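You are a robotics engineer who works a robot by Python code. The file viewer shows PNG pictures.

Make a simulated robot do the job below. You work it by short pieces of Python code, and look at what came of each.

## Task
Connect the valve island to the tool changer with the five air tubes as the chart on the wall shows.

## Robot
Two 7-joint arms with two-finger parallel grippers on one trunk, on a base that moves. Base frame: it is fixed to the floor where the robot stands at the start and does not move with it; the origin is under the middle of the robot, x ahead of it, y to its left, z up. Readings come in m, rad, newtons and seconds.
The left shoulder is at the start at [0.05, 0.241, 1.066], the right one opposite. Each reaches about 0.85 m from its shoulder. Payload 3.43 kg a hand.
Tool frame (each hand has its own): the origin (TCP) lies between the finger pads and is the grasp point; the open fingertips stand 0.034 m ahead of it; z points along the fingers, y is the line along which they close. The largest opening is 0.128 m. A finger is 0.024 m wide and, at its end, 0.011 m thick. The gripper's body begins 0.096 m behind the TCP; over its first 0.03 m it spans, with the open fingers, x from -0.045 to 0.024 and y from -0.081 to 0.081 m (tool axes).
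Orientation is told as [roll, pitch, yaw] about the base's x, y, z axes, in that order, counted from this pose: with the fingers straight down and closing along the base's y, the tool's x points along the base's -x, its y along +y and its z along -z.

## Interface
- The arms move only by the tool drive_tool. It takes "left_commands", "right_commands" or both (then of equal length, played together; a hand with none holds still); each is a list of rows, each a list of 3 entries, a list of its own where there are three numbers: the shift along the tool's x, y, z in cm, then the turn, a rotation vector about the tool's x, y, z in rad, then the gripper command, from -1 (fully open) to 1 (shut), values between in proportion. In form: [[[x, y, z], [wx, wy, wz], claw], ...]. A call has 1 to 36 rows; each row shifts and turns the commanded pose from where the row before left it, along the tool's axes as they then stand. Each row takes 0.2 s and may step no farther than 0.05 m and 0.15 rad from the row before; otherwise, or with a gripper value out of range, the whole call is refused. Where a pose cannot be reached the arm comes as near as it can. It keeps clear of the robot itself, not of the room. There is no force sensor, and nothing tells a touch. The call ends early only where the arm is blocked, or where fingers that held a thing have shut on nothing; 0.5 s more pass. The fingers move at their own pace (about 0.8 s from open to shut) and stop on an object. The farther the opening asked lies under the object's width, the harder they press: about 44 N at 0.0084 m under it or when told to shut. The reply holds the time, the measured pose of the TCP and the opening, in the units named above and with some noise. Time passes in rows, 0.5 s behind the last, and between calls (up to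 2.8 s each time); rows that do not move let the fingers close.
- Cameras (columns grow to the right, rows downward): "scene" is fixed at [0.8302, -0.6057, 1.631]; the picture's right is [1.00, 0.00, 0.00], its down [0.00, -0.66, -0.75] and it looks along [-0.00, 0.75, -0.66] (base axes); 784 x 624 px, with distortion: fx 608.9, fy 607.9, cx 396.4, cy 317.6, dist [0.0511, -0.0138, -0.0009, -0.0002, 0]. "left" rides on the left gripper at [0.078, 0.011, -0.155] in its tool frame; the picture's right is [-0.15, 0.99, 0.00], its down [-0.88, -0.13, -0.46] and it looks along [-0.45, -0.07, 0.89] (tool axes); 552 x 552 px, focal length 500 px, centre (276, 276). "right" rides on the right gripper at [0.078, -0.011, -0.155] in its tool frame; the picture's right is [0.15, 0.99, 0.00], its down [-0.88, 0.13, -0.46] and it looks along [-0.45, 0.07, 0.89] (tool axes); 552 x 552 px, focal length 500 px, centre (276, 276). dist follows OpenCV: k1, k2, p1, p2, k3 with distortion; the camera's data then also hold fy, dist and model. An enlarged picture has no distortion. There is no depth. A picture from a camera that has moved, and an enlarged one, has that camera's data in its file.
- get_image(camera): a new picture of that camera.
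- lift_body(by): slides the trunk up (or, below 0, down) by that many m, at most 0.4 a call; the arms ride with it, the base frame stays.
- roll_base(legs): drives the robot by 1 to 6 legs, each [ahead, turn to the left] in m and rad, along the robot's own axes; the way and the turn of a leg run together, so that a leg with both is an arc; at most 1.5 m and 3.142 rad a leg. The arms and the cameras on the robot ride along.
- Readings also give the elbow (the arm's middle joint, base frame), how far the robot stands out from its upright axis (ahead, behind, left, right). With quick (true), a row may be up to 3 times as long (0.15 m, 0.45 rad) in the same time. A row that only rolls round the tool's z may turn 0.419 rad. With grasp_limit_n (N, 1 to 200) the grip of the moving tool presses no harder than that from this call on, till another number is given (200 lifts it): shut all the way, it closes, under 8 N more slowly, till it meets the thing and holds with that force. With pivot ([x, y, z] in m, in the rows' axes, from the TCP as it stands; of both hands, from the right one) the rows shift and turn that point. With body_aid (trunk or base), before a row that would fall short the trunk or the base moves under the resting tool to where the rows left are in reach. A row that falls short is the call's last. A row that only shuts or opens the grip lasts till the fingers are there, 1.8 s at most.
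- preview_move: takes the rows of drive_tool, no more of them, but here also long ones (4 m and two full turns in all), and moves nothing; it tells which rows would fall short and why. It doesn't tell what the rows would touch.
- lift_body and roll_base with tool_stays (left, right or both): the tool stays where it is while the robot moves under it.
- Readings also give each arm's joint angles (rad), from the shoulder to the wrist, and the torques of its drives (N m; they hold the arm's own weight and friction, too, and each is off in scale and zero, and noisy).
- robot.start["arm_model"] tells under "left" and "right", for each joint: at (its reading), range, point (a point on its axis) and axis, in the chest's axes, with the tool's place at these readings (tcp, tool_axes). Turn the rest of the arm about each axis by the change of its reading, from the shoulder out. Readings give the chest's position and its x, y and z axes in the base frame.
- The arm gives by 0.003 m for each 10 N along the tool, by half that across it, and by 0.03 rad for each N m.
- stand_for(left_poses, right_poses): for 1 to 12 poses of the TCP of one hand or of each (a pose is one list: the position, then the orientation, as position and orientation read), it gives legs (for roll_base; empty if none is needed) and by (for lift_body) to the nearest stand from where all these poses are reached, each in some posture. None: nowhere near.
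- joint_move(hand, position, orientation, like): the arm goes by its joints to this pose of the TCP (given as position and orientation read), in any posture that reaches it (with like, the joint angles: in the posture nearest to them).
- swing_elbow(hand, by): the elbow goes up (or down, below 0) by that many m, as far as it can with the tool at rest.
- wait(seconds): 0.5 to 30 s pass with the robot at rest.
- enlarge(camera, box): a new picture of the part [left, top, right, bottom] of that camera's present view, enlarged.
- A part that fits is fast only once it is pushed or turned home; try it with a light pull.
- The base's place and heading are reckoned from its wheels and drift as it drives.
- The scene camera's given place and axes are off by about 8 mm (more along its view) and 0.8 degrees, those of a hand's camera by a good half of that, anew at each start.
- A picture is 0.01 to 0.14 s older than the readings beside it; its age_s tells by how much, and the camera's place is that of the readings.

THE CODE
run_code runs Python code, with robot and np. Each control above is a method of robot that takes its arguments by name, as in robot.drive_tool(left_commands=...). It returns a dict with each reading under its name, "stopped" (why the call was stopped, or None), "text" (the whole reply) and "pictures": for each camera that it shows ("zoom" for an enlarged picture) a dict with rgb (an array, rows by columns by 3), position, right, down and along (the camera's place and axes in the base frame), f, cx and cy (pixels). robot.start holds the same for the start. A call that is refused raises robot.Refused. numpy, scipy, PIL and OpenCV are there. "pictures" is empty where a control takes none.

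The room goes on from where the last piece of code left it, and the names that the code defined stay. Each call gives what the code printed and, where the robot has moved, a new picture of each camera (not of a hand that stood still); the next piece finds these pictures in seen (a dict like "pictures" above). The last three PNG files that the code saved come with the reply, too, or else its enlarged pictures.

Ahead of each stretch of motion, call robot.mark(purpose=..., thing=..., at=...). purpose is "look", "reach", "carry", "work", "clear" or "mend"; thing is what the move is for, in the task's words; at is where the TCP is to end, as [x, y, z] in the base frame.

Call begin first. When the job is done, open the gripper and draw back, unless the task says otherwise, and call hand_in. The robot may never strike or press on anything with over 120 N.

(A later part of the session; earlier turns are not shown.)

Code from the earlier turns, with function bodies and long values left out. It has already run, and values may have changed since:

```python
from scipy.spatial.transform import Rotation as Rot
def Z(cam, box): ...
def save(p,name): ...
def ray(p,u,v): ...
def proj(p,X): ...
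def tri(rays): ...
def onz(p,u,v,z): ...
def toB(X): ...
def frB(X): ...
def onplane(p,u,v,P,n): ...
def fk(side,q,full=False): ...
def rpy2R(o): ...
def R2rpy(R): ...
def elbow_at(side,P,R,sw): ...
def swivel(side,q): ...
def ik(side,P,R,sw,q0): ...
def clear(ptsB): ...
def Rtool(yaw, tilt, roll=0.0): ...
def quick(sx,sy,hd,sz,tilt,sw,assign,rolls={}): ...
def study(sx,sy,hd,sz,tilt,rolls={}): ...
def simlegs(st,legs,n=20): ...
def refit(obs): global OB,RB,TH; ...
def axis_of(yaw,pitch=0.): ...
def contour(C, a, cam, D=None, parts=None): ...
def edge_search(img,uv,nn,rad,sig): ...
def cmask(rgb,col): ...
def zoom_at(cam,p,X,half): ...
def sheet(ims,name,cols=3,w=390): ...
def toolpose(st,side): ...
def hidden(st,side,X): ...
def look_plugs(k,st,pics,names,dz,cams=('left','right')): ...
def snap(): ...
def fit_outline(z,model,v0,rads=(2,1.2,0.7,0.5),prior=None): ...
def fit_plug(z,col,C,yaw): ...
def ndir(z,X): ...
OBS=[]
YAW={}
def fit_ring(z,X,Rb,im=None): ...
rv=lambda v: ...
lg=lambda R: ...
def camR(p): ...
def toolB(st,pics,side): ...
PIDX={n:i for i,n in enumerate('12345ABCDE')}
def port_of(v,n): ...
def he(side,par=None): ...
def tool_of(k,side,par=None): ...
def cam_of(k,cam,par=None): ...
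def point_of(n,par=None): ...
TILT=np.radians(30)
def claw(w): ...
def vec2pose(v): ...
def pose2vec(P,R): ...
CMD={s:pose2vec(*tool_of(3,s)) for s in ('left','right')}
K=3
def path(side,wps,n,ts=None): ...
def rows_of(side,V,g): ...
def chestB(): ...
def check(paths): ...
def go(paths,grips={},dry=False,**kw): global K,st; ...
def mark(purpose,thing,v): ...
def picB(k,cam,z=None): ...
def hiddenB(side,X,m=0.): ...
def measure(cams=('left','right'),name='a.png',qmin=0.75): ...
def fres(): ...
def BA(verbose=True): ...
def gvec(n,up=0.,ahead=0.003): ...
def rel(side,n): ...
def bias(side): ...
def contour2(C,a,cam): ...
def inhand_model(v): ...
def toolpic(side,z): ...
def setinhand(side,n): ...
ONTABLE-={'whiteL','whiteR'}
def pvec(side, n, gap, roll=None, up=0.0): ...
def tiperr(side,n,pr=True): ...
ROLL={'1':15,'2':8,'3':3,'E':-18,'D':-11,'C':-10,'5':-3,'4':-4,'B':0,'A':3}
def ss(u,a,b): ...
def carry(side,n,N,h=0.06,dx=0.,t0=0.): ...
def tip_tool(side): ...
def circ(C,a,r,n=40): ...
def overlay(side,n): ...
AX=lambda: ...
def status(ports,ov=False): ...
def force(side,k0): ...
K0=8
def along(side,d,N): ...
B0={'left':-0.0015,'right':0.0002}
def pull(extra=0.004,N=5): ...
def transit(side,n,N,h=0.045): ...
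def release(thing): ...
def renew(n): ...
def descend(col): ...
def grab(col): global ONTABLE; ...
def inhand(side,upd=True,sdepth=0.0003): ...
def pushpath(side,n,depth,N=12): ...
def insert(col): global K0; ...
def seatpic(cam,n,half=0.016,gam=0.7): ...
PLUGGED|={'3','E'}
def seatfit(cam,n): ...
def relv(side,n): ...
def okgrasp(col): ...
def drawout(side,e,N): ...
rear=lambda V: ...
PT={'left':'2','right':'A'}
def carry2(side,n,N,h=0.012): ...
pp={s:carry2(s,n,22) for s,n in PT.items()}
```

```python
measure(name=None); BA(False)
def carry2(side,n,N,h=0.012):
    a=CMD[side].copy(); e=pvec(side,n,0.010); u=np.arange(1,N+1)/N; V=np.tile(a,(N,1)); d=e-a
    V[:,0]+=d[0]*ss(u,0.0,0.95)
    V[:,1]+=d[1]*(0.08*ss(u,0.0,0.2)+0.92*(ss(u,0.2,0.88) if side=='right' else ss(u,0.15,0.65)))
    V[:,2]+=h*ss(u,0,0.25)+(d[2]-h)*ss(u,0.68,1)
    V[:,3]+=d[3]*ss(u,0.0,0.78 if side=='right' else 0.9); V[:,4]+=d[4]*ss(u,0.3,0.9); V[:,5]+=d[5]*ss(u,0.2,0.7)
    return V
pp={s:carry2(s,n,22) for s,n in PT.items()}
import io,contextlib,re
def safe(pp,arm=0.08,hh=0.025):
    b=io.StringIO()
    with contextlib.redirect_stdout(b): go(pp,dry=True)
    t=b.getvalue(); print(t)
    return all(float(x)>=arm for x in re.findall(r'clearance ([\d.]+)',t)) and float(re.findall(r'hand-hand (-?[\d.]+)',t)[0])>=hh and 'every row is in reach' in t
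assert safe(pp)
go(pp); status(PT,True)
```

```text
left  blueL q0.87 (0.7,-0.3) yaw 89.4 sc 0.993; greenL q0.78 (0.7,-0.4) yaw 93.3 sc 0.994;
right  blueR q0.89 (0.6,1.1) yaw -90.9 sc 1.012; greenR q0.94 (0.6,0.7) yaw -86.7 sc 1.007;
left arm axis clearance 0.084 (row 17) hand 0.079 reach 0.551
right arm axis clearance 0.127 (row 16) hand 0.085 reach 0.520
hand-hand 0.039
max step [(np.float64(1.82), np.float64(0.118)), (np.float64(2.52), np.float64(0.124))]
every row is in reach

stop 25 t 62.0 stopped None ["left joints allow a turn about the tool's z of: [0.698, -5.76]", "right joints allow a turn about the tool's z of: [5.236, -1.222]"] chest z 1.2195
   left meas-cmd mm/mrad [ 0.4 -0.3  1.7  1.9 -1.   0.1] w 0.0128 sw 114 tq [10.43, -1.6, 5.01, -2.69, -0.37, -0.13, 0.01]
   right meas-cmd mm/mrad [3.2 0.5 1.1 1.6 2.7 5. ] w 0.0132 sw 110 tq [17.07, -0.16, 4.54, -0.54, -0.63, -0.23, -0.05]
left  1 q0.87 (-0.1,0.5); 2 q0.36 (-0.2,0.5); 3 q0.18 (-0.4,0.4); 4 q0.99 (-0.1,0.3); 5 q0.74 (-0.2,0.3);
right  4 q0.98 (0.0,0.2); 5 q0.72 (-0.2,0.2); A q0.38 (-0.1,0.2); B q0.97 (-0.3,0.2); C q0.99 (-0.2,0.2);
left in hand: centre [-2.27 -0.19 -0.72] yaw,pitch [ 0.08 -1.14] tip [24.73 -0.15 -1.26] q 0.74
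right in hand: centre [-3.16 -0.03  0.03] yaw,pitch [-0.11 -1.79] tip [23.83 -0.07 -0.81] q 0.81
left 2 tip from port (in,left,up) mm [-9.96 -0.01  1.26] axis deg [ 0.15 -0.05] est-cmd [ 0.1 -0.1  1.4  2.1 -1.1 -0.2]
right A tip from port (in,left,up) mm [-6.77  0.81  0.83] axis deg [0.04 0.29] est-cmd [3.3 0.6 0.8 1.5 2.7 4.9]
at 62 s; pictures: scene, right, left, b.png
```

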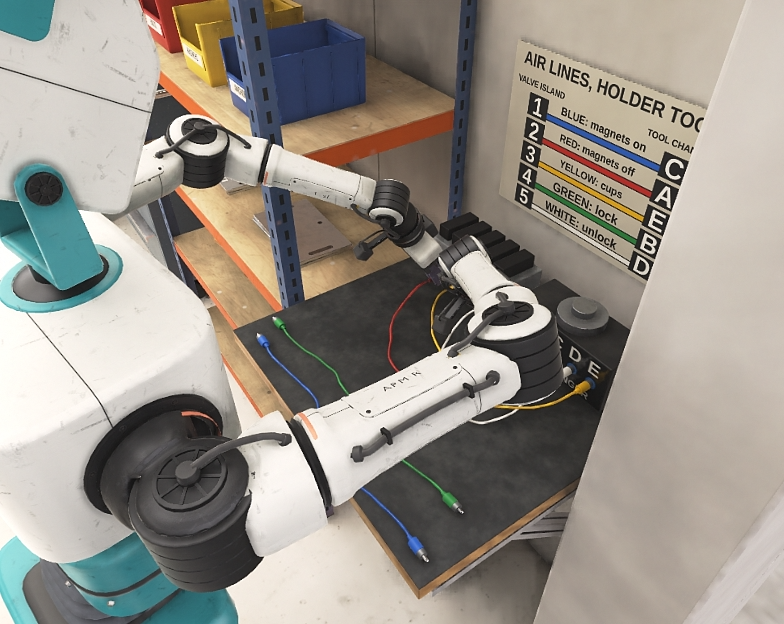

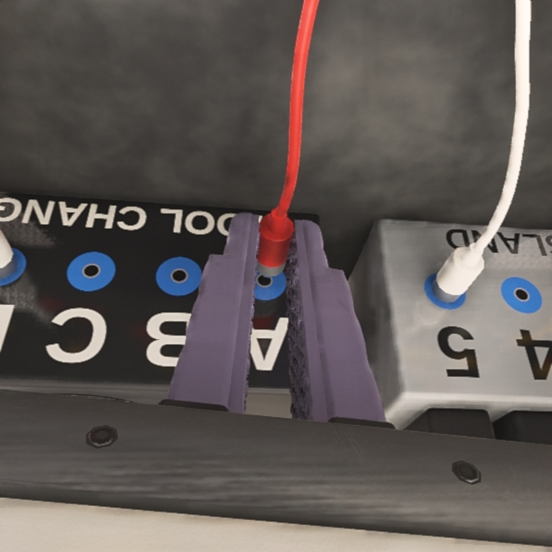

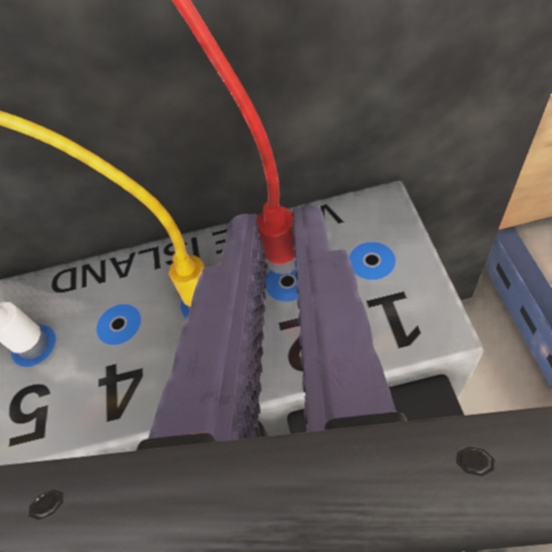

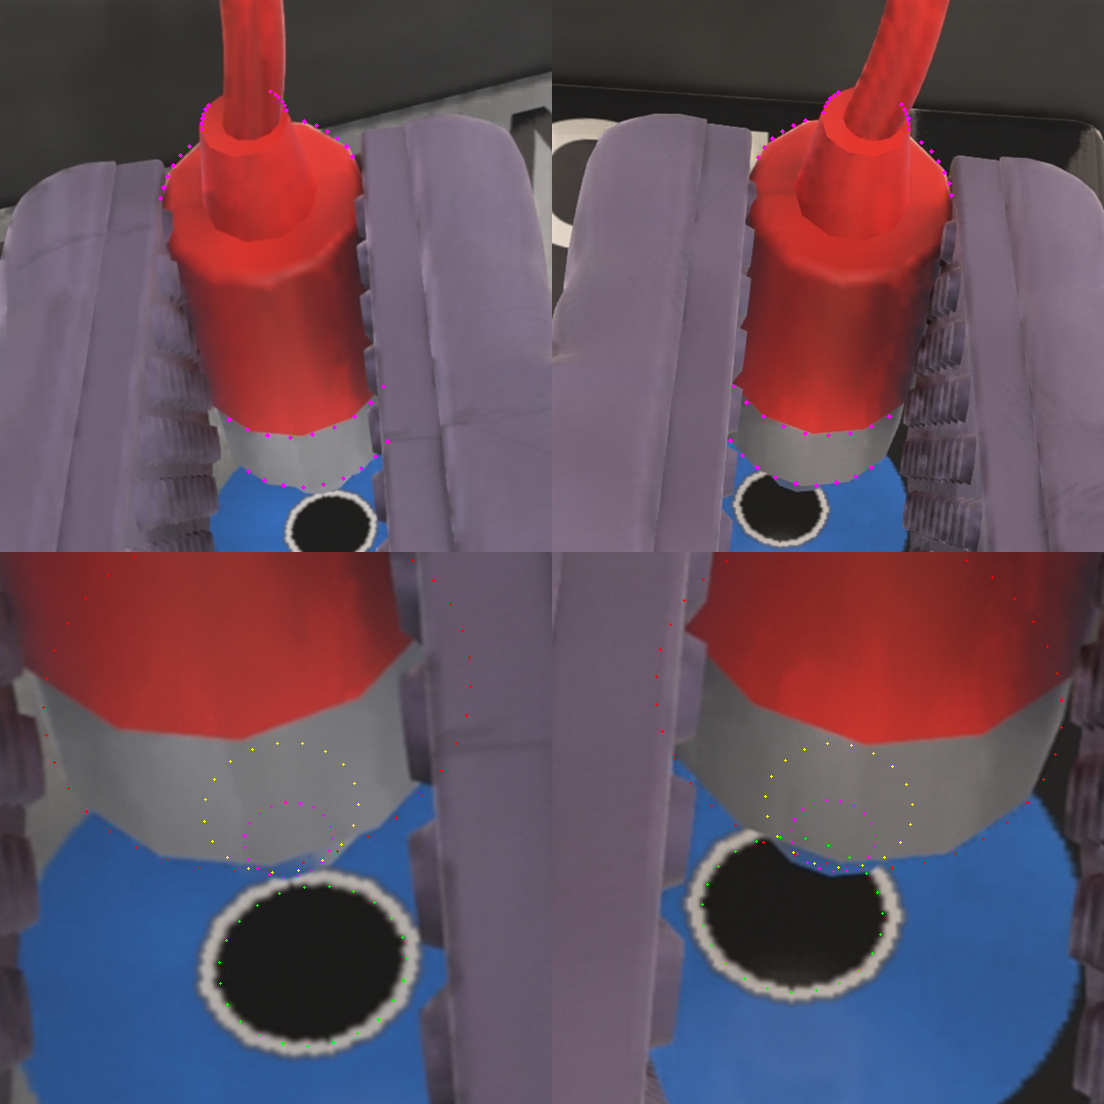

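```python
AIM={'left':np.array([0,-0.0001,0.0005]),'right':np.array([0,0.0002,-0.0001])}
def pull(extra=0.005,N=5):
    go({s:along(s,(bias(s)[0]-B0[s])-extra,N) for s in PT}); status(PT); print([force(s,K0) for s in PT])
insert('red')
sheet([seatpic(s,n) for s,n in PT.items()],'a.png',2,552)
```

```text
stop 26 t 64.8 stopped None ["left joints allow a turn about the tool's z of: [0.349, -5.585]", "right joints allow a turn about the tool's z of: [5.411, -1.047]"] chest z 1.2192
   left meas-cmd mm/mrad [-12.2   0.2   0.4   0.6 -21.4   1.7] w 0.0130 sw 112 tq [15.21, -1.3, 5.57, -7.35, -2.93, -3.4, -0.01]
   right meas-cmd mm/mrad [-10.    0.5   0.9   0.1 -18.8  -6.2] w 0.0132 sw 109 tq [22.43, 1.96, 5.89, -6.05, -3.23, -2.31, -0.21]
left  1 q0.98 (-0.1,-0.4); 2 q0.31 (-0.8,2.8); 3 q0.34 (-0.1,-0.5); 4 q0.98 (0.3,-0.6); 5 q0.52 (0.4,-0.7);
right  4 q0.64 (-0.0,-0.8); 5 q0.72 (-0.2,-0.7); A q0.26 (0.6,2.4); B q0.99 (-0.2,-0.7); C q0.99 (-0.1,-0.7);
left in hand: centre [-2.32 -0.09 -0.8 ] yaw,pitch [-0.08 -0.5 ] tip [24.68 -0.13 -1.03] q 0.79
right in hand: centre [-3.2  -0.08 -0.02] yaw,pitch [-0.12 -1.42] tip [23.8  -0.13 -0.69] q 0.78
left 2 tip from port (in,left,up) mm [ 9.35 -0.04 -0.09] axis deg [ 0.1  -0.58] est-cmd [-12.4   0.    1.    0.7 -21.4   1.4]
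right A tip from port (in,left,up) mm [8.85 0.07 0.21] axis deg [ 0.01 -0.56] est-cmd [ -9.7   0.7   1.5   0.1 -18.7  -6.2]
[array([-20.9,  -1.7,   2.6]), array([-16.5,  -3.1,   0.3])]
stop 27 t 66.0 stopped None ["left joints allow a turn about the tool's z of: [0.524, -5.585]", "right joints allow a turn about the tool's z of: [5.236, -1.222]"] chest z 1.2188
   left meas-cmd mm/mrad [ 4.9  0.1  0.3 -3.3 11.9 -2.2] w 0.0130 sw 113 tq [9.92, -1.01, 3.84, -0.9, 0.38, 0.78, 0.01]
   right meas-cmd mm/mrad [ 7.9  0.1  1.1  0.2 12.  -1. ] w 0.0132 sw 110 tq [14.87, -1.82, 4.21, 2.39, 0.91, 0.35, -0.11]
left  1 q0.99 (0.0,-0.0); 2 q0.33 (-0.9,3.4); 3 q0.33 (-0.1,-0.0); 4 q0.99 (0.1,-0.1); 5 q0.54 (0.1,-0.1);
right  4 q0.64 (-0.1,0.0); 5 q0.72 (-0.3,0.0); A q0.24 (0.3,3.2); B q0.99 (-0.5,0.0); C q0.98 (-0.5,0.0);
left in hand: centre [-2.33 -0.1  -0.8 ] yaw,pitch [-0.08 -0.5 ] tip [24.67 -0.13 -1.04] q 0.78
right in hand: centre [-3.21 -0.03 -0.04] yaw,pitch [-0.03 -1.38] tip [23.78 -0.05 -0.69] q 0.79
left 2 tip from port (in,left,up) mm [ 9.06 -0.08  0.18] axis deg [-0.39  1.31] est-cmd [ 4.9  0.   0.4 -3.2 11.9 -2.3]
right A tip from port (in,left,up) mm [8.4  0.06 0.53] axis deg [-0.08  1.24] est-cmd [ 7.9  0.5  1.   0.2 12.  -1. ]
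[array([ 6.6, -0. , -1.2]), array([ 8.8,  0.5, -0.6])]
at 66 s; pictures: scene, right, left, b.png, a.png
```

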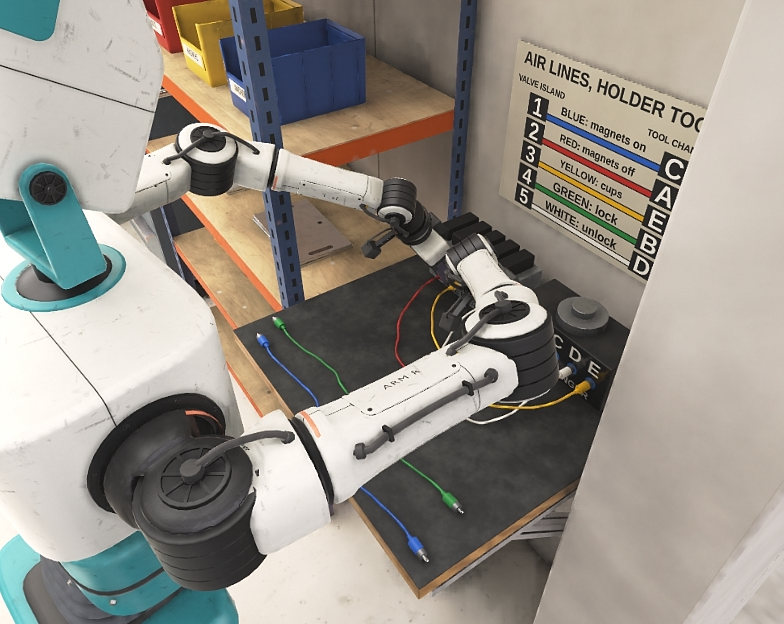

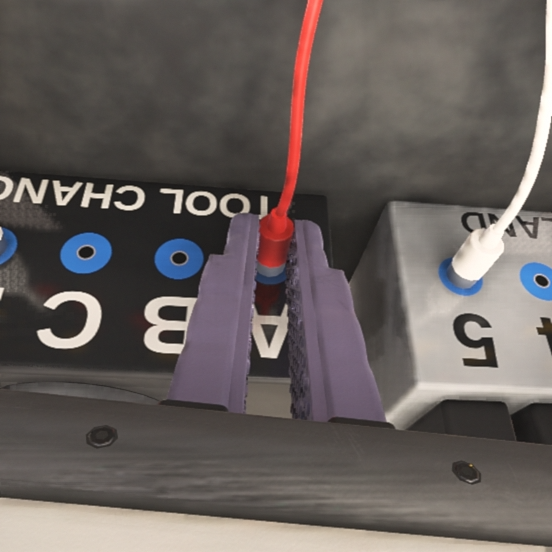

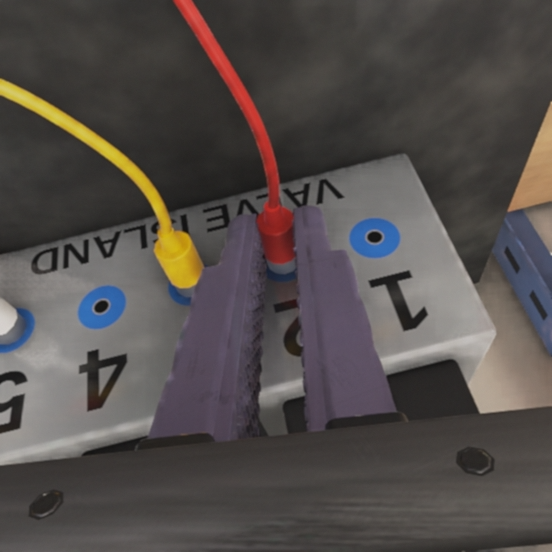

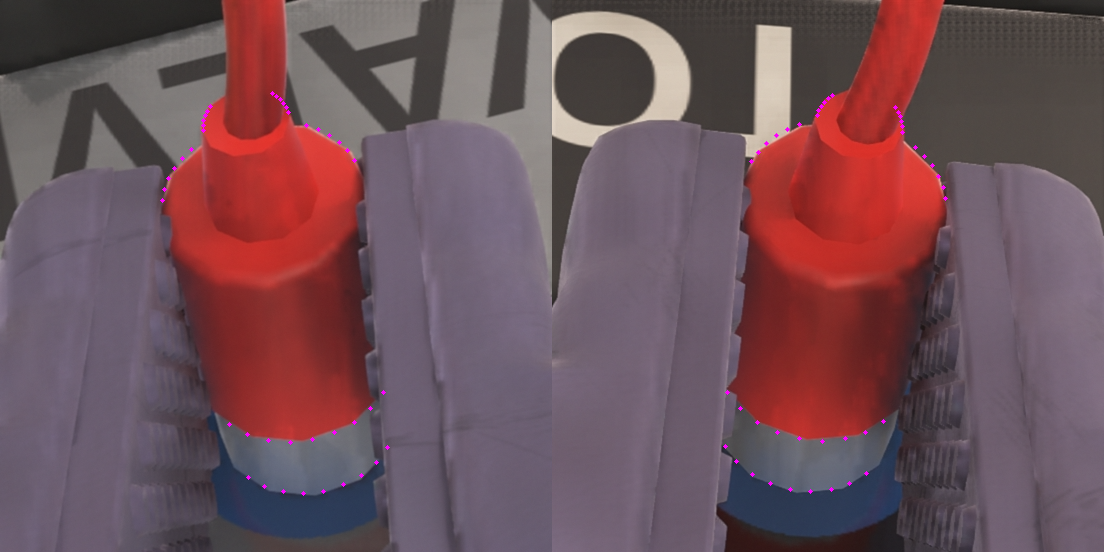

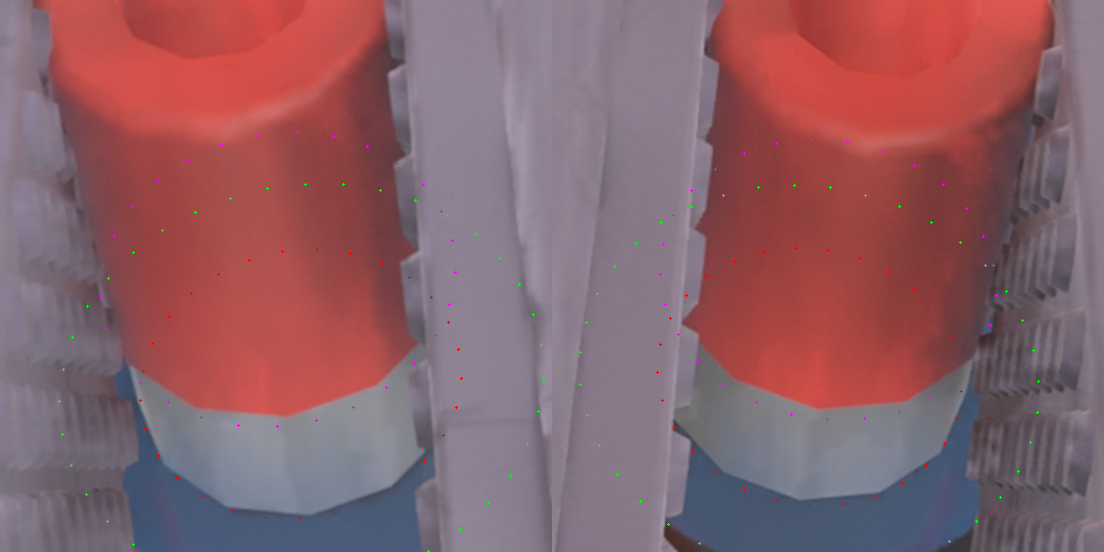

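```python
PLUGGED|={'2','A'}
YAW['greenL']=np.radians(93.3);YAW['greenR']=np.radians(-86.7);YAW['blueL']=np.radians(89.4);YAW['blueR']=np.radians(-90.9)
pp={'left':transit('left','greenL',21),'right':transit('right','greenR',21)}
assert safe(pp,arm=0.078)
release('red air tube')
measure(name=None); BA(False)
sheet([seatfit(*a) for a in PT.items()],'b.png',2,400)
mark('reach','green air tube, both ends',gvec('greenL'))
go(pp)
measure(); BA(2)
rel('left','greenL');rel('right','greenR')
```

```text
left arm axis clearance 0.075 (row 4) hand 0.042 reach 0.559
right arm axis clearance 0.123 (row 3) hand 0.099 reach 0.525
hand-hand 0.040
max step [(np.float64(2.72), np.float64(0.14)), (np.float64(2.98), np.float64(0.128))]
every row is in reach

Traceback (most recent call last):
  File "code48", line 5, in <module>
    assert safe(pp,arm=0.078)
           ~~~~^^^^^^^^^^^^^^
AssertionError
at 66 s; pictures: scene
```

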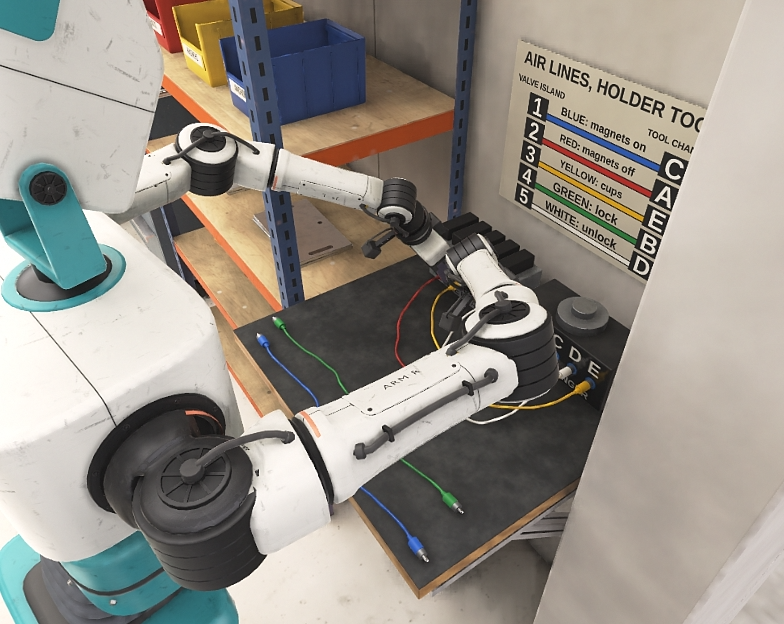

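```python
def transit(side,n,N,h=0.045,ly=(0.36,0.92)):
    a=CMD[side].copy(); e=gvec(n,0.026); u=np.arange(1,N+1)/N; V=np.tile(a,(N,1)); d=e-a
    V[:,0]+=d[0]*ss(u,0.04,0.9)
    V[:,1]+=d[1]*(ss(u,0.1,0.65) if side=='right' else ss(u,*ly))
    V[:,2]+=h*ss(u,-0.02,0.2)+(d[2]-h)*ss(u,0.6,1)
    V[:,3]+=d[3]*(ss(u,0.14,0.98) if side=='right' else ss(u,0.06,0.95)); V[:,4]+=d[4]*ss(u,0.15,0.8); V[:,5]+=d[5]*ss(u,0.25,0.9)
    return V
pp={'left':transit('left','greenL',21),'right':transit('right','greenR',21)}
assert safe(pp,arm=0.08)
release('red air tube')
measure(name=None); BA(False)
sheet([seatfit(*a) for a in PT.items()],'b.png',2,400)
mark('reach','green air tube, both ends',gvec('greenL'))
go(pp)
measure(); BA(2)
rel('left','greenL');rel('right','greenR')
```

```text
left arm axis clearance 0.085 (row 2) hand 0.049 reach 0.559
right arm axis clearance 0.122 (row 3) hand 0.085 reach 0.525
hand-hand 0.040
max step [(np.float64(2.63), np.float64(0.132)), (np.float64(3.14), np.float64(0.128))]
every row is in reach

stop 28 t 66.9 stopped None ["left joints allow a turn about the tool's z of: [0.524, -5.585]", "right joints allow a turn about the tool's z of: [5.236, -1.222]"] chest z 1.2208
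   left meas-cmd mm/mrad [ 0.2  1.3  0.5  0.5  2.2 -2.2] w 0.0259 sw 113 tq [10.45, -1.66, 4.84, -2.81, -0.25, -0.1, -0.09]
   right meas-cmd mm/mrad [ 1.4  1.7  0.3  0.9 -0.9 -2.6] w 0.0257 sw 110 tq [16.87, -0.79, 4.98, -1.11, -0.47, -0.15, -0.17]
left  1 q0.65 (-0.2,-0.4); 2 q0.71 (-0.3,-0.4); 3 q0.08 (0.4,3.2); 4 q0.99 (0.2,-0.5); 5 q0.58 (0.3,-0.6);
right  4 q0.82 (1.0,-1.0); 5 q0.72 (0.7,-1.0); A q0.72 (0.6,-0.9); B q0.62 (0.5,-0.8); C q0.99 (0.6,-0.8);
left 2 gap 1.71 mm yaw 0.6 pitch -0.4 q 0.63
right A gap 1.02 mm yaw 0.1 pitch -0.4 q 0.86
stop 29 t 71.3 stopped None ["left joints allow a turn about the tool's z of: [2.618, -3.316]", "right joints allow a turn about the tool's z of: [2.967, -2.967]"] chest z 1.2206
   left meas-cmd mm/mrad [-0.3  0.7  1.4  2.8 -5.  -3. ] w 0.0259 sw 116 tq [7.44, -1.67, 5.01, -0.38, -0.19, 0.41, -0.03]
   right meas-cmd mm/mrad [ 2.5  0.5  0.4  1.1 -0.8  1.7] w 0.0257 sw 106 tq [12.92, -0.5, 4.47, 1.13, -0.21, 0.53, -0.15]
left  blueL q0.85 (0.8,0.5) yaw 89.2 sc 0.992; greenL q0.91 (0.6,0.8) yaw 93.2 sc 1.004;
right  blueR q0.89 (1.2,0.4) yaw -90.9 sc 1.000; greenR q0.91 (1.0,0.7) yaw -86.7 sc 1.011;
heleft [ 0.33 -0.08  2.82 -1.28 -4.69  0.8 ] +- [0.32 0.21 0.42 1.01 0.95 0.44]
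heright [ 6.17  1.21 -7.97  3.7  -5.69 11.92] +- [0.38 0.23 0.43 1.31 1.   0.43]
ports [ 417.13 -103.16  894.3    -8.79   40.07   50.09] +- [0.24 0.18 0.47 0.51 0.03 0.09]
zp [856.65] +- [0.51]
fing [11.86  0.76 33.87] +- [0.29 0.09 0.36]
(29, 'left') rms 0.64 2 [ 0.5 -0.2 -0.7 -0.1  0.1 -0.2]
(29, 'right') rms 0.52 2 [-0.9  0.3 -0.1 -0.1  0.4  0.2]
left greenL plug from grasp point (ahead,left,up) mm [ -3.58   0.36 -27.23] hand yaw 93.45 est-cmd [ 0.3  0.6  0.7  2.6 -5.1 -3. ]
right greenR plug from grasp point (ahead,left,up) mm [ -2.19  -1.53 -26.82] hand yaw -86.62 est-cmd [ 1.7  0.8  0.3  1.3 -0.8  1.3]
at 71 s; pictures: scene, right, left, b.png, a.png
```

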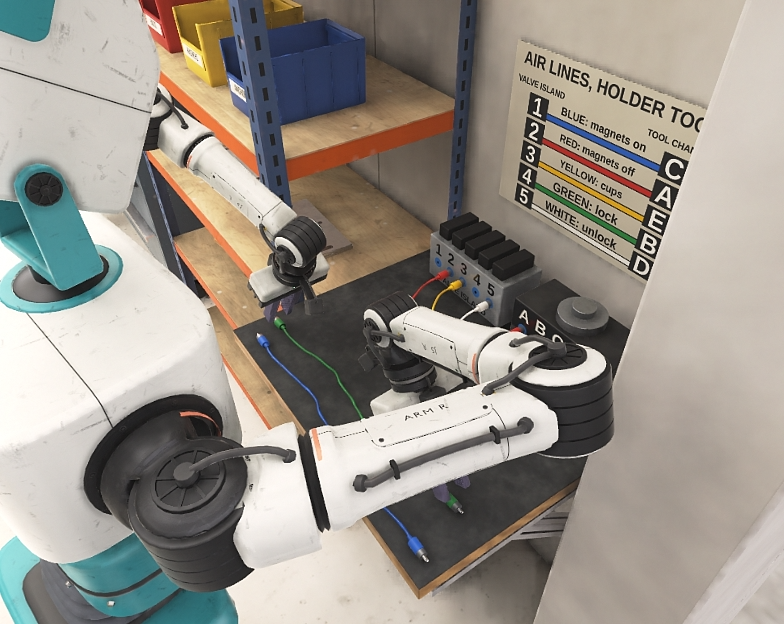

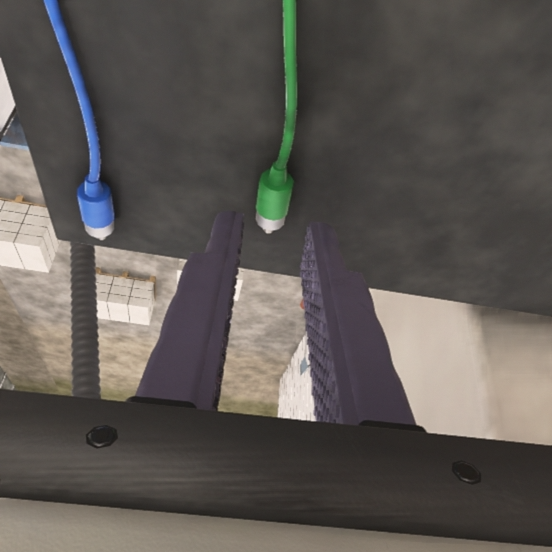

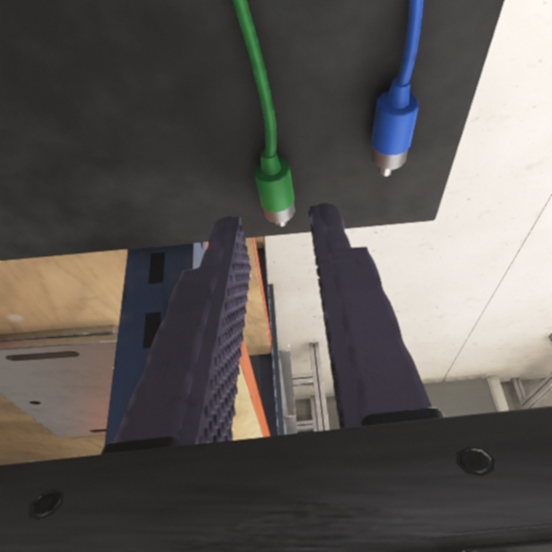

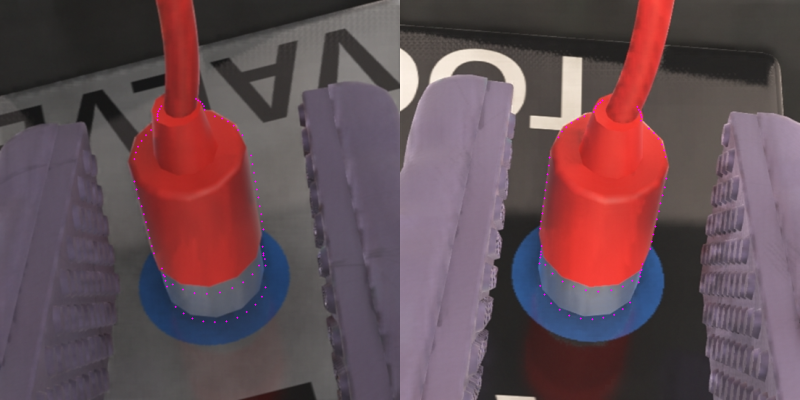

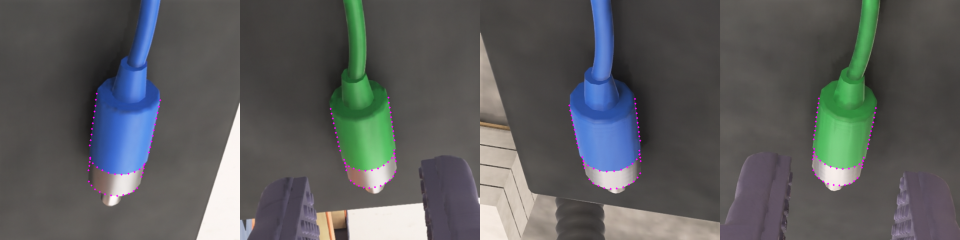

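```python
sheet([seatpic('scene',n) for n in '235A'],'a.png',2,552)
save(Z('scene',[420,250,520,330]),'b.png')
```

```text
at 71 s; pictures: a.png, b.png
```

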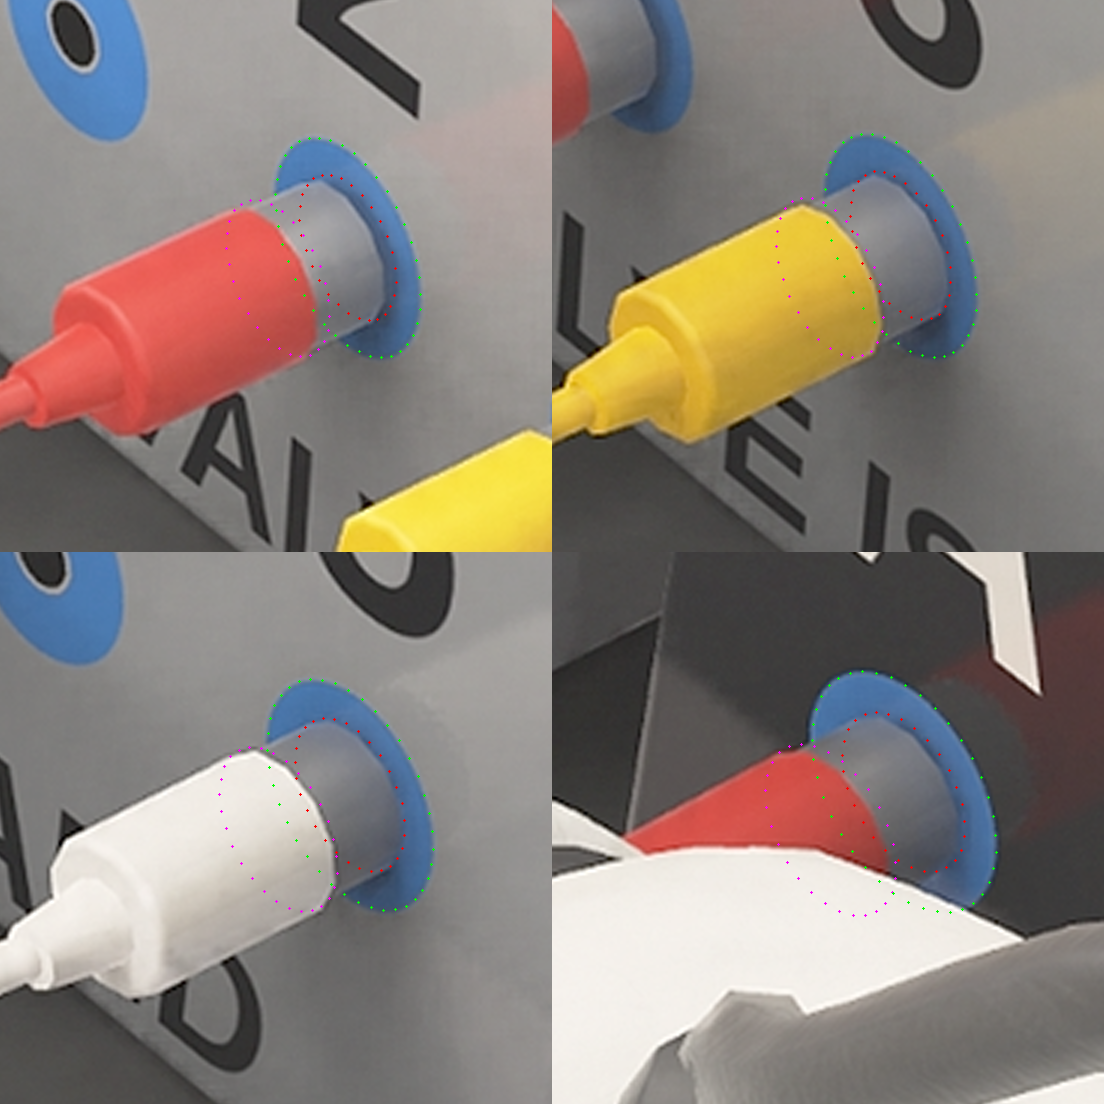

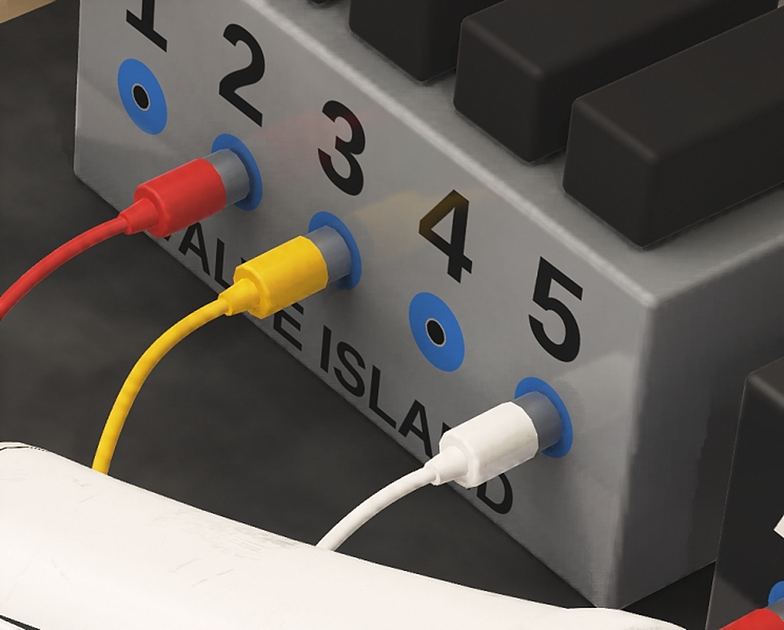

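```python
descend('green')
assert okgrasp('green')
grab('green')
PT={'left':'4','right':'B'}; ROLL.update({'4':-5,'B':4})
def carry(side,n,N,h=0.08,ly=(0.2,0.8)):
    a=CMD[side].copy(); e=pvec(side,n,0.010); u=np.arange(1,N+1)/N; V=np.tile(a,(N,1)); d=e-a
    V[:,0]+=d[0]*ss(u,0.06,0.95)
    V[:,1]+=d[1]*(0.08*ss(u,0.04,0.25)+0.92*(ss(u,0.3,0.9) if side=='right' else ss(u,*ly)))
    V[:,2]+=h*ss(u,0,0.28)+(d[2]-h)*ss(u,0.7,1)
    V[:,3]+=d[3]*ss(u,0.05,0.8); V[:,4]+=d[4]*ss(u,0.3,0.9); V[:,5]+=d[5]*ss(u,0.2,0.7)
    return V
for ly in ((0.2,0.8),(0.28,0.9)):
    pp={s:carry(s,n,24,ly=ly) for s,n in PT.items()}
    print(safe(pp))
```

```text
stop 30 t 72.6 stopped None ["left joints allow a turn about the tool's z of: [2.618, -3.316]", "right joints allow a turn about the tool's z of: [2.967, -2.967]"] chest z 1.2206
   left meas-cmd mm/mrad [ 0.1  0.2  0.4  1.7 -6.2 -3.1] w 0.0259 sw 117 tq [7.7, -1.23, 4.97, -0.01, -0.08, 0.4, -0.02]
   right meas-cmd mm/mrad [ 1.5 -0.2  0.1  1.9 -0.2  0.9] w 0.0257 sw 106 tq [12.79, -0.77, 4.47, 1.26, -0.12, 0.55, -0.06]
left  blueL q0.78 (0.1,-0.7) yaw 89.2 sc 0.995; greenL q0.88 (-0.1,-0.6) yaw 93.1 sc 1.008;
right  blueR q0.86 (-1.0,-0.8) yaw -91.1 sc 1.001; greenR q0.89 (-1.0,-0.5) yaw -86.9 sc 1.016;
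heleft [ 0.4  -0.12  2.92 -1.3  -4.51  0.79] +- [0.31 0.21 0.42 1.01 0.94 0.44]
heright [ 6.29  1.29 -7.88  3.49 -6.09 11.91] +- [0.37 0.22 0.42 1.3  0.99 0.42]
ports [ 417.16 -103.13  894.16   -8.81   40.08   50.09] +- [0.24 0.18 0.46 0.5  0.03 0.09]
zp [856.44] +- [0.5]
fing [11.94  0.75 33.91] +- [0.28 0.09 0.36]
(30, 'left') rms 0.29 2 [-0.   0.6  0.2  0.   0.   0. ]
(30, 'right') rms 0.59 2 [ 0.9 -0.   0.4 -0.2  0.3  0.3]
left greenL plug from grasp point (ahead,left,up) mm [-3.23 -0.13 -1.  ] hand yaw 93.25 est-cmd [ 0.1  0.8  0.5  1.7 -6.1 -3. ]
right greenR plug from grasp point (ahead,left,up) mm [-4.08 -0.87 -1.23] hand yaw -86.65 est-cmd [ 2.4 -0.2  0.5  2.2 -0.1  0.5]
left in hand: centre [-3.1  -0.14 -0.86] yaw,pitch [-0.2 -1. ] tip [23.9  -0.23 -1.33] q 0.80
right in hand: centre [-3.98 -0.83 -1.1 ] yaw,pitch [-0.17 -1.53] tip [23.01 -0.91 -1.82] q 0.79
stop 31 t 73.3 stopped None ["left joints allow a turn about the tool's z of: [2.618, -3.316]", "right joints allow a turn about the tool's z of: [2.967, -2.967]"] chest z 1.2206
   left meas-cmd mm/mrad [-0.   0.3  0.6  2.1 -4.6 -2.3] w 0.0135 sw 117 tq [7.42, -1.86, 4.89, -0.4, -0.03, 0.4, -0.03]
   right meas-cmd mm/mrad [ 1.4 -0.2 -0.   2.1 -0.3  0.8] w 0.0135 sw 106 tq [13.01, -0.19, 4.5, 0.89, -0.12, 0.61, -0.12]
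left in hand: centre [-3.18 -0.05 -0.96] yaw,pitch [-0.12 -1.01] tip [23.82 -0.1  -1.43] q 0.74
right in hand: centre [-3.68 -0.01 -0.71] yaw,pitch [-0.07 -1.49] tip [23.31 -0.05 -1.41] q 0.76
left arm axis clearance 0.088 (row 16) hand 0.050 reach 0.553
right arm axis clearance 0.112 (row 21) hand 0.095 reach 0.504
hand-hand 0.030
max step [(np.float64(2.53), np.float64(0.136)), (np.float64(2.21), np.float64(0.126))]
every row is in reach

True
left arm axis clearance 0.079 (row 16) hand 0.050 reach 0.553
right arm axis clearance 0.112 (row 21) hand 0.095 reach 0.504
hand-hand 0.030
max step [(np.float64(2.5), np.float64(0.136)), (np.float64(2.21), np.float64(0.126))]
every row is in reach

False
at 73 s; pictures: scene, right, left, a.png
```

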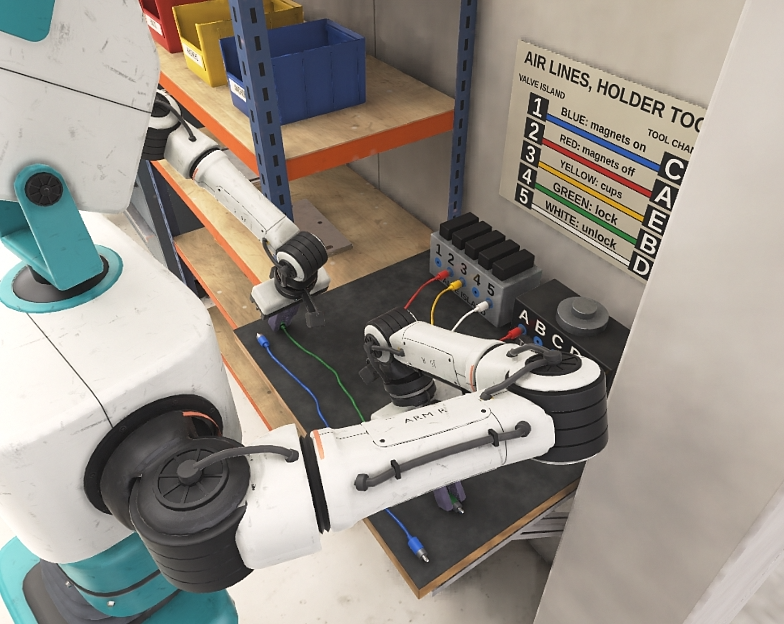

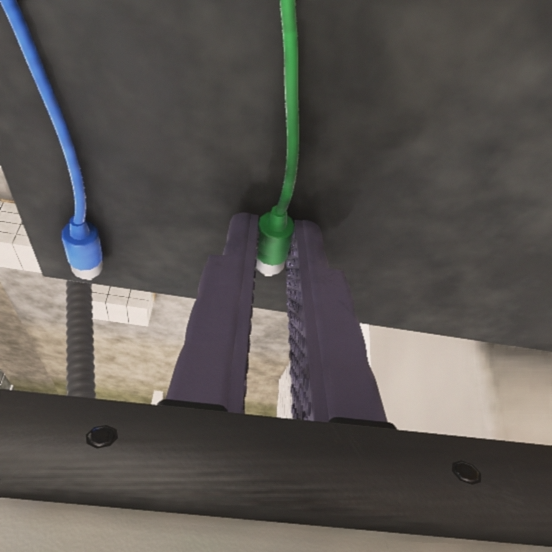

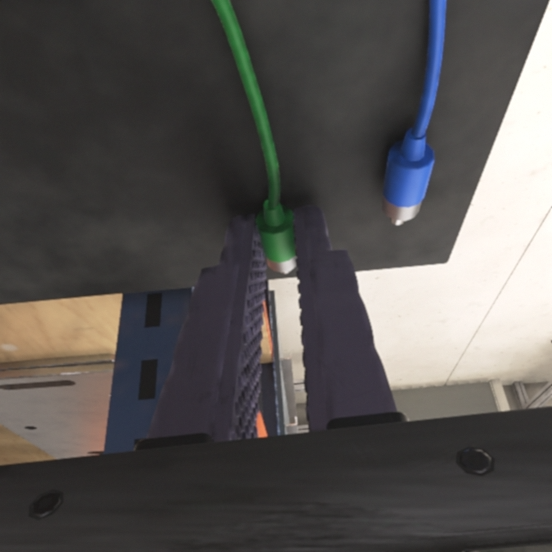

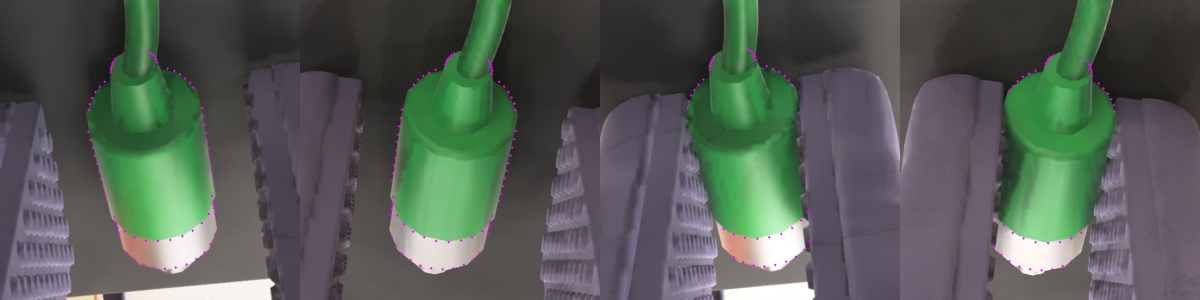

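```python
pp={s:carry(s,n,24) for s,n in PT.items()}
mark('carry','green air tube to valve island port 4 and tool changer port B',pp['left'][-1])
go(pp); status(PT,True)
ims=[seatfit(*a) for a in (('left','2'),('right','D'),('scene','2'),('scene','E'))]
sheet([i for i in ims if i is not None],'a.png',4,300)
```

```text
stop 32 t 78.4 stopped None ["left joints allow a turn about the tool's z of: [0.698, -5.411]", "right joints allow a turn about the tool's z of: [5.411, -1.222]"] chest z 1.2208
   left meas-cmd mm/mrad [ 0.6  0.9  1.9 -0.9  4.2  1.6] w 0.0135 sw 111 tq [10.49, -1.08, 5.02, -1.88, -0.28, -0.34, 0.02]
   right meas-cmd mm/mrad [ 1.3  1.4 -0.6 -1.8  4.5  1.7] w 0.0135 sw 110 tq [16.85, -0.41, 5.13, -0.43, -0.64, -0.26, -0.08]
left  2 q0.72 (-0.0,0.5); 3 q0.46 (0.1,0.6); 4 q0.37 (-0.6,1.6); 5 q0.22 (-0.2,0.4); A q0.73 (0.1,0.4);
right  5 q0.74 (0.8,-0.0); A q0.27 (1.0,0.0); B q0.33 (1.9,0.6); C q0.85 (1.1,-0.1); D q0.72 (1.5,-0.1);
left in hand: centre [-3.19 -0.06 -0.98] yaw,pitch [ 0.22 -0.97] tip [23.8   0.04 -1.44] q 0.72
right in hand: centre [-3.71  0.01 -0.75] yaw,pitch [-0.36 -1.43] tip [23.28 -0.16 -1.42] q 0.77
left 4 tip from port (in,left,up) mm [-9.43  0.87  1.92] axis deg [0.03 0.27] est-cmd [ 0.6  0.9  1.9 -0.9  4.2  1.6]
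right B tip from port (in,left,up) mm [-8.69  0.36 -0.49] axis deg [-0.23  0.31] est-cmd [ 1.3  0.5 -0.5 -2.   4.6  1.6]
left 2 gap 0.71 mm yaw 0.0 pitch 0.4 q 0.75
right D gap 0.26 mm yaw -1.4 pitch -0.4 q 0.67
scene 2 gap -2.47 mm yaw -8.0 pitch 9.3 q 0.24
scene E gap 0.13 mm yaw 0.5 pitch 0.6 q 0.23
at 78 s; pictures: scene, right, left, b.png, a.png
```

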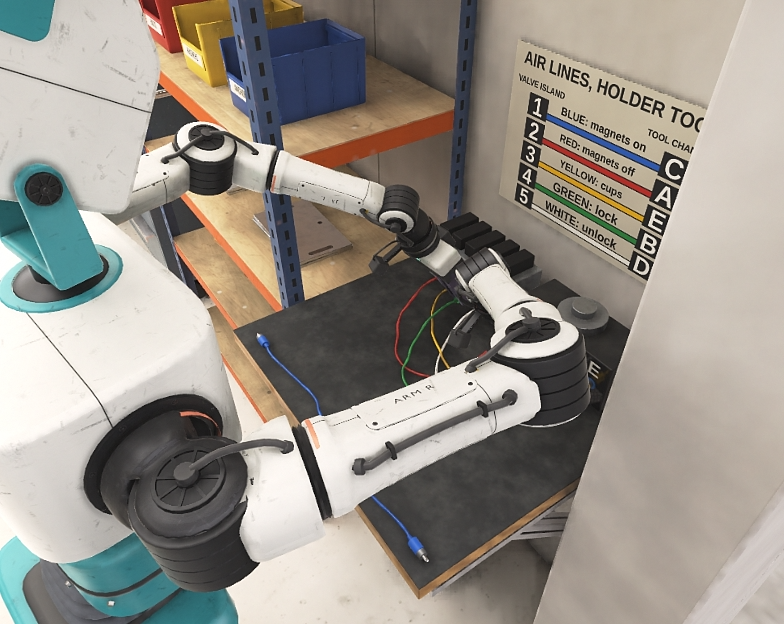

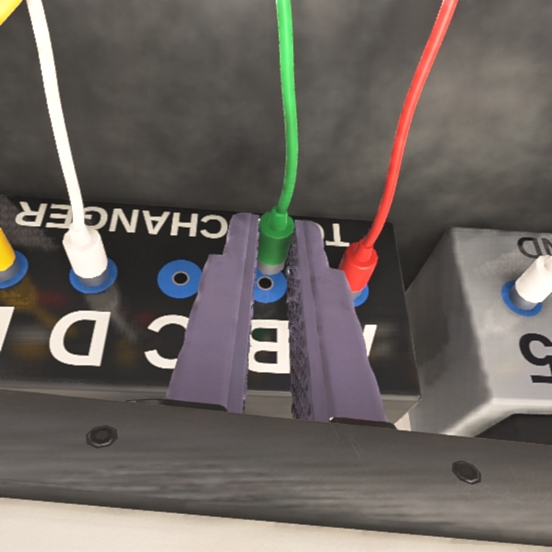

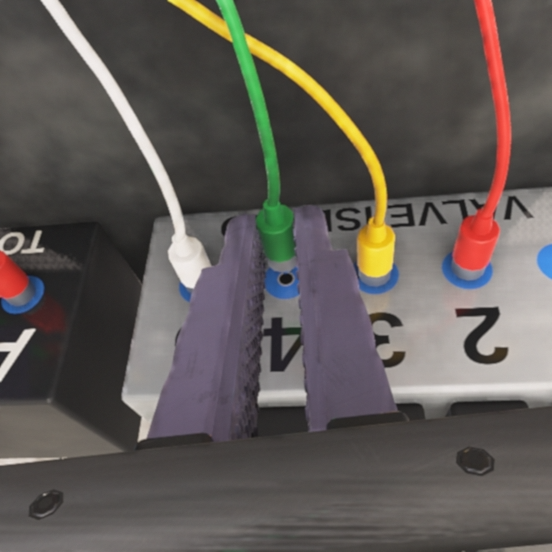

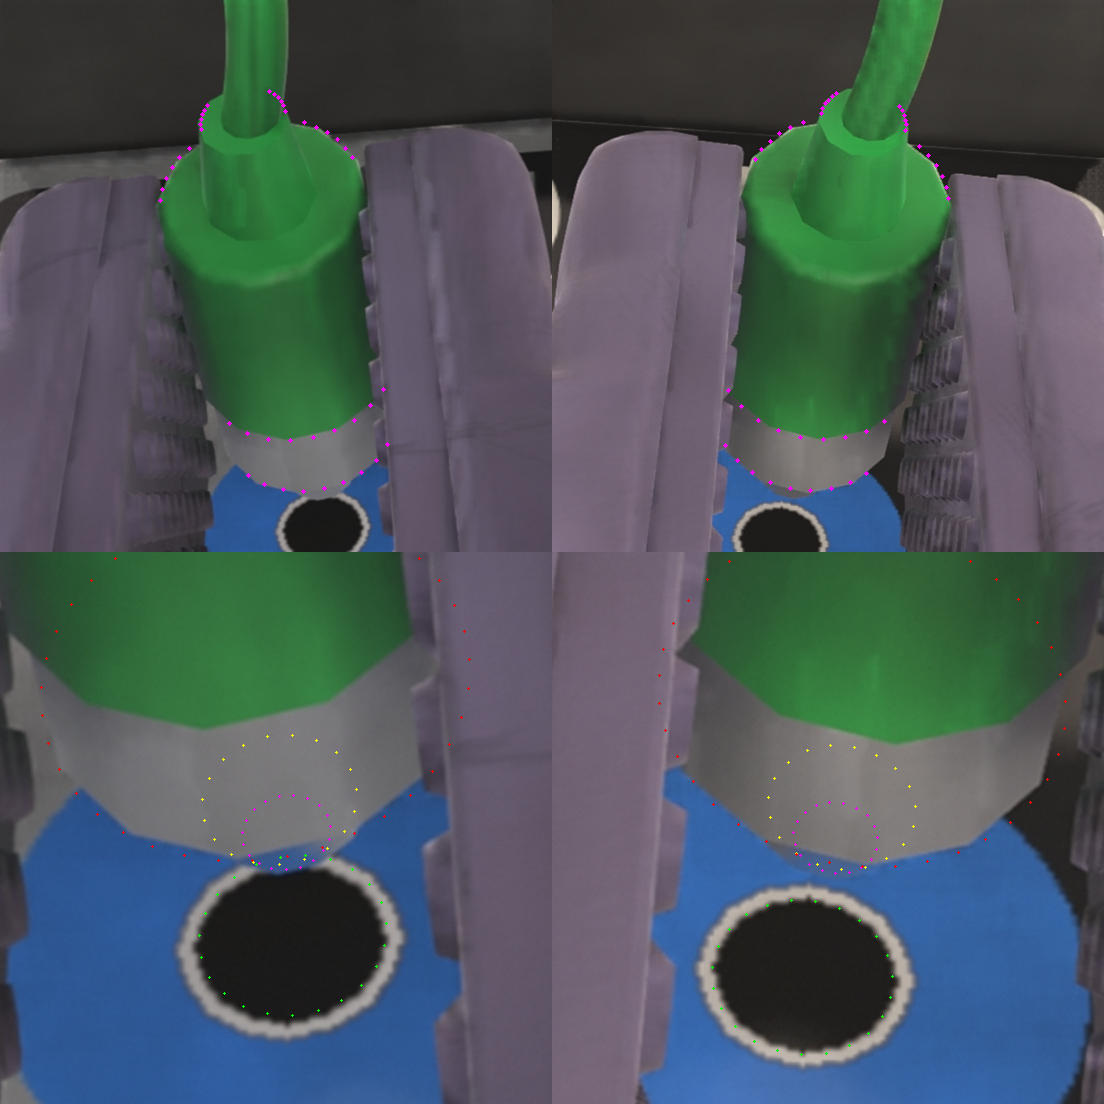

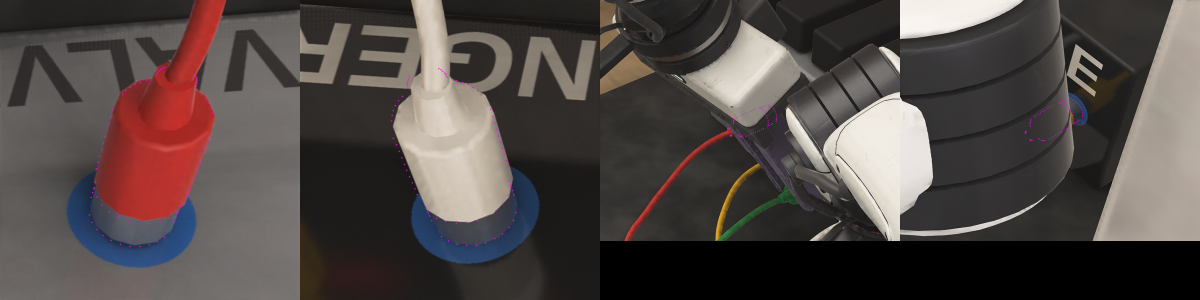

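```python
def measure(cams=('left','right'),name='a.png',qmin=0.75):
    ims=[]; OBS[:]=[o for o in OBS if not(o[0]==K and o[1] in cams)]
    for cam in cams:
        p=picB(K,cam); s=''
        for n in sorted(ONTABLE)+list(PIDX):
            X=point_of(n)
            if hiddenB(cam,X): continue
            z=zoom_at(cam,p,X,0.018 if n in PIDX else 0.032)
            if z is None: continue
            z=picB(K,cam,z)
            if n in PIDX: im=z['rgb'].copy(); Y,r,q=fit_ring(z,X,np.eye(3),im); yw=''
            else:
                f=fit_plug(z,n.rstrip('0123456789')[:-1],X,YAW[n])
                if f is None: continue
                Y,q,im=f['C'],f['q'],f['im']; yw=' yaw %.1f sc %.3f'%(np.degrees(f['yaw']),f['scale'])
            e=(ndir(z,Y)-ndir(z,X))*np.linalg.norm(X-z['position'])*1000
            s+=' %s q%.2f (%.1f,%.1f)%s;'%(n,q,*e,yw); ims.append(im)
            if q>(0.62 if n in PIDX else qmin): OBS.append((K,cam,n,ndir(z,Y),None))
        print(cam,s)
    if ims and name: sheet(ims,name,5,240)
status(PT,True)
ims=[seatfit(*a) for a in (('left','2'),('left','3'),('right','D'))]
```

```text
left  2 q0.72 (-0.0,0.5); 3 q0.46 (0.1,0.6); 4 q0.36 (-0.6,1.7); 5 q0.22 (-0.2,0.4); A q0.73 (0.1,0.4);
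right  5 q0.74 (-0.2,0.1); A q0.27 (0.1,0.1); B q0.47 (0.1,0.1); C q0.84 (0.0,-0.0); D q0.72 (0.3,-0.0);
left in hand: centre [-3.2  -0.05 -0.98] yaw,pitch [ 0.22 -0.95] tip [23.8   0.05 -1.43] q 0.72
right in hand: centre [-3.71  0.02 -0.75] yaw,pitch [-0.39 -1.38] tip [23.28 -0.17 -1.4 ] q 0.77
left 4 tip from port (in,left,up) mm [-9.8   0.89  1.68] axis deg [0.03 0.29] est-cmd [ 0.2  0.9  1.7 -0.8  4.1  1.4]
right B tip from port (in,left,up) mm [-9.1   0.31 -0.23] axis deg [-0.24  0.36] est-cmd [ 0.9  0.4 -0.2 -1.9  4.6  1.2]
left 2 gap 1.51 mm yaw 0.3 pitch 0.4 q 0.75
left 3 gap 0.69 mm yaw 0.8 pitch 0.6 q 0.84
right D gap 0.38 mm yaw -1.0 pitch -0.6 q 0.71
at 78 s; pictures: b.png
```

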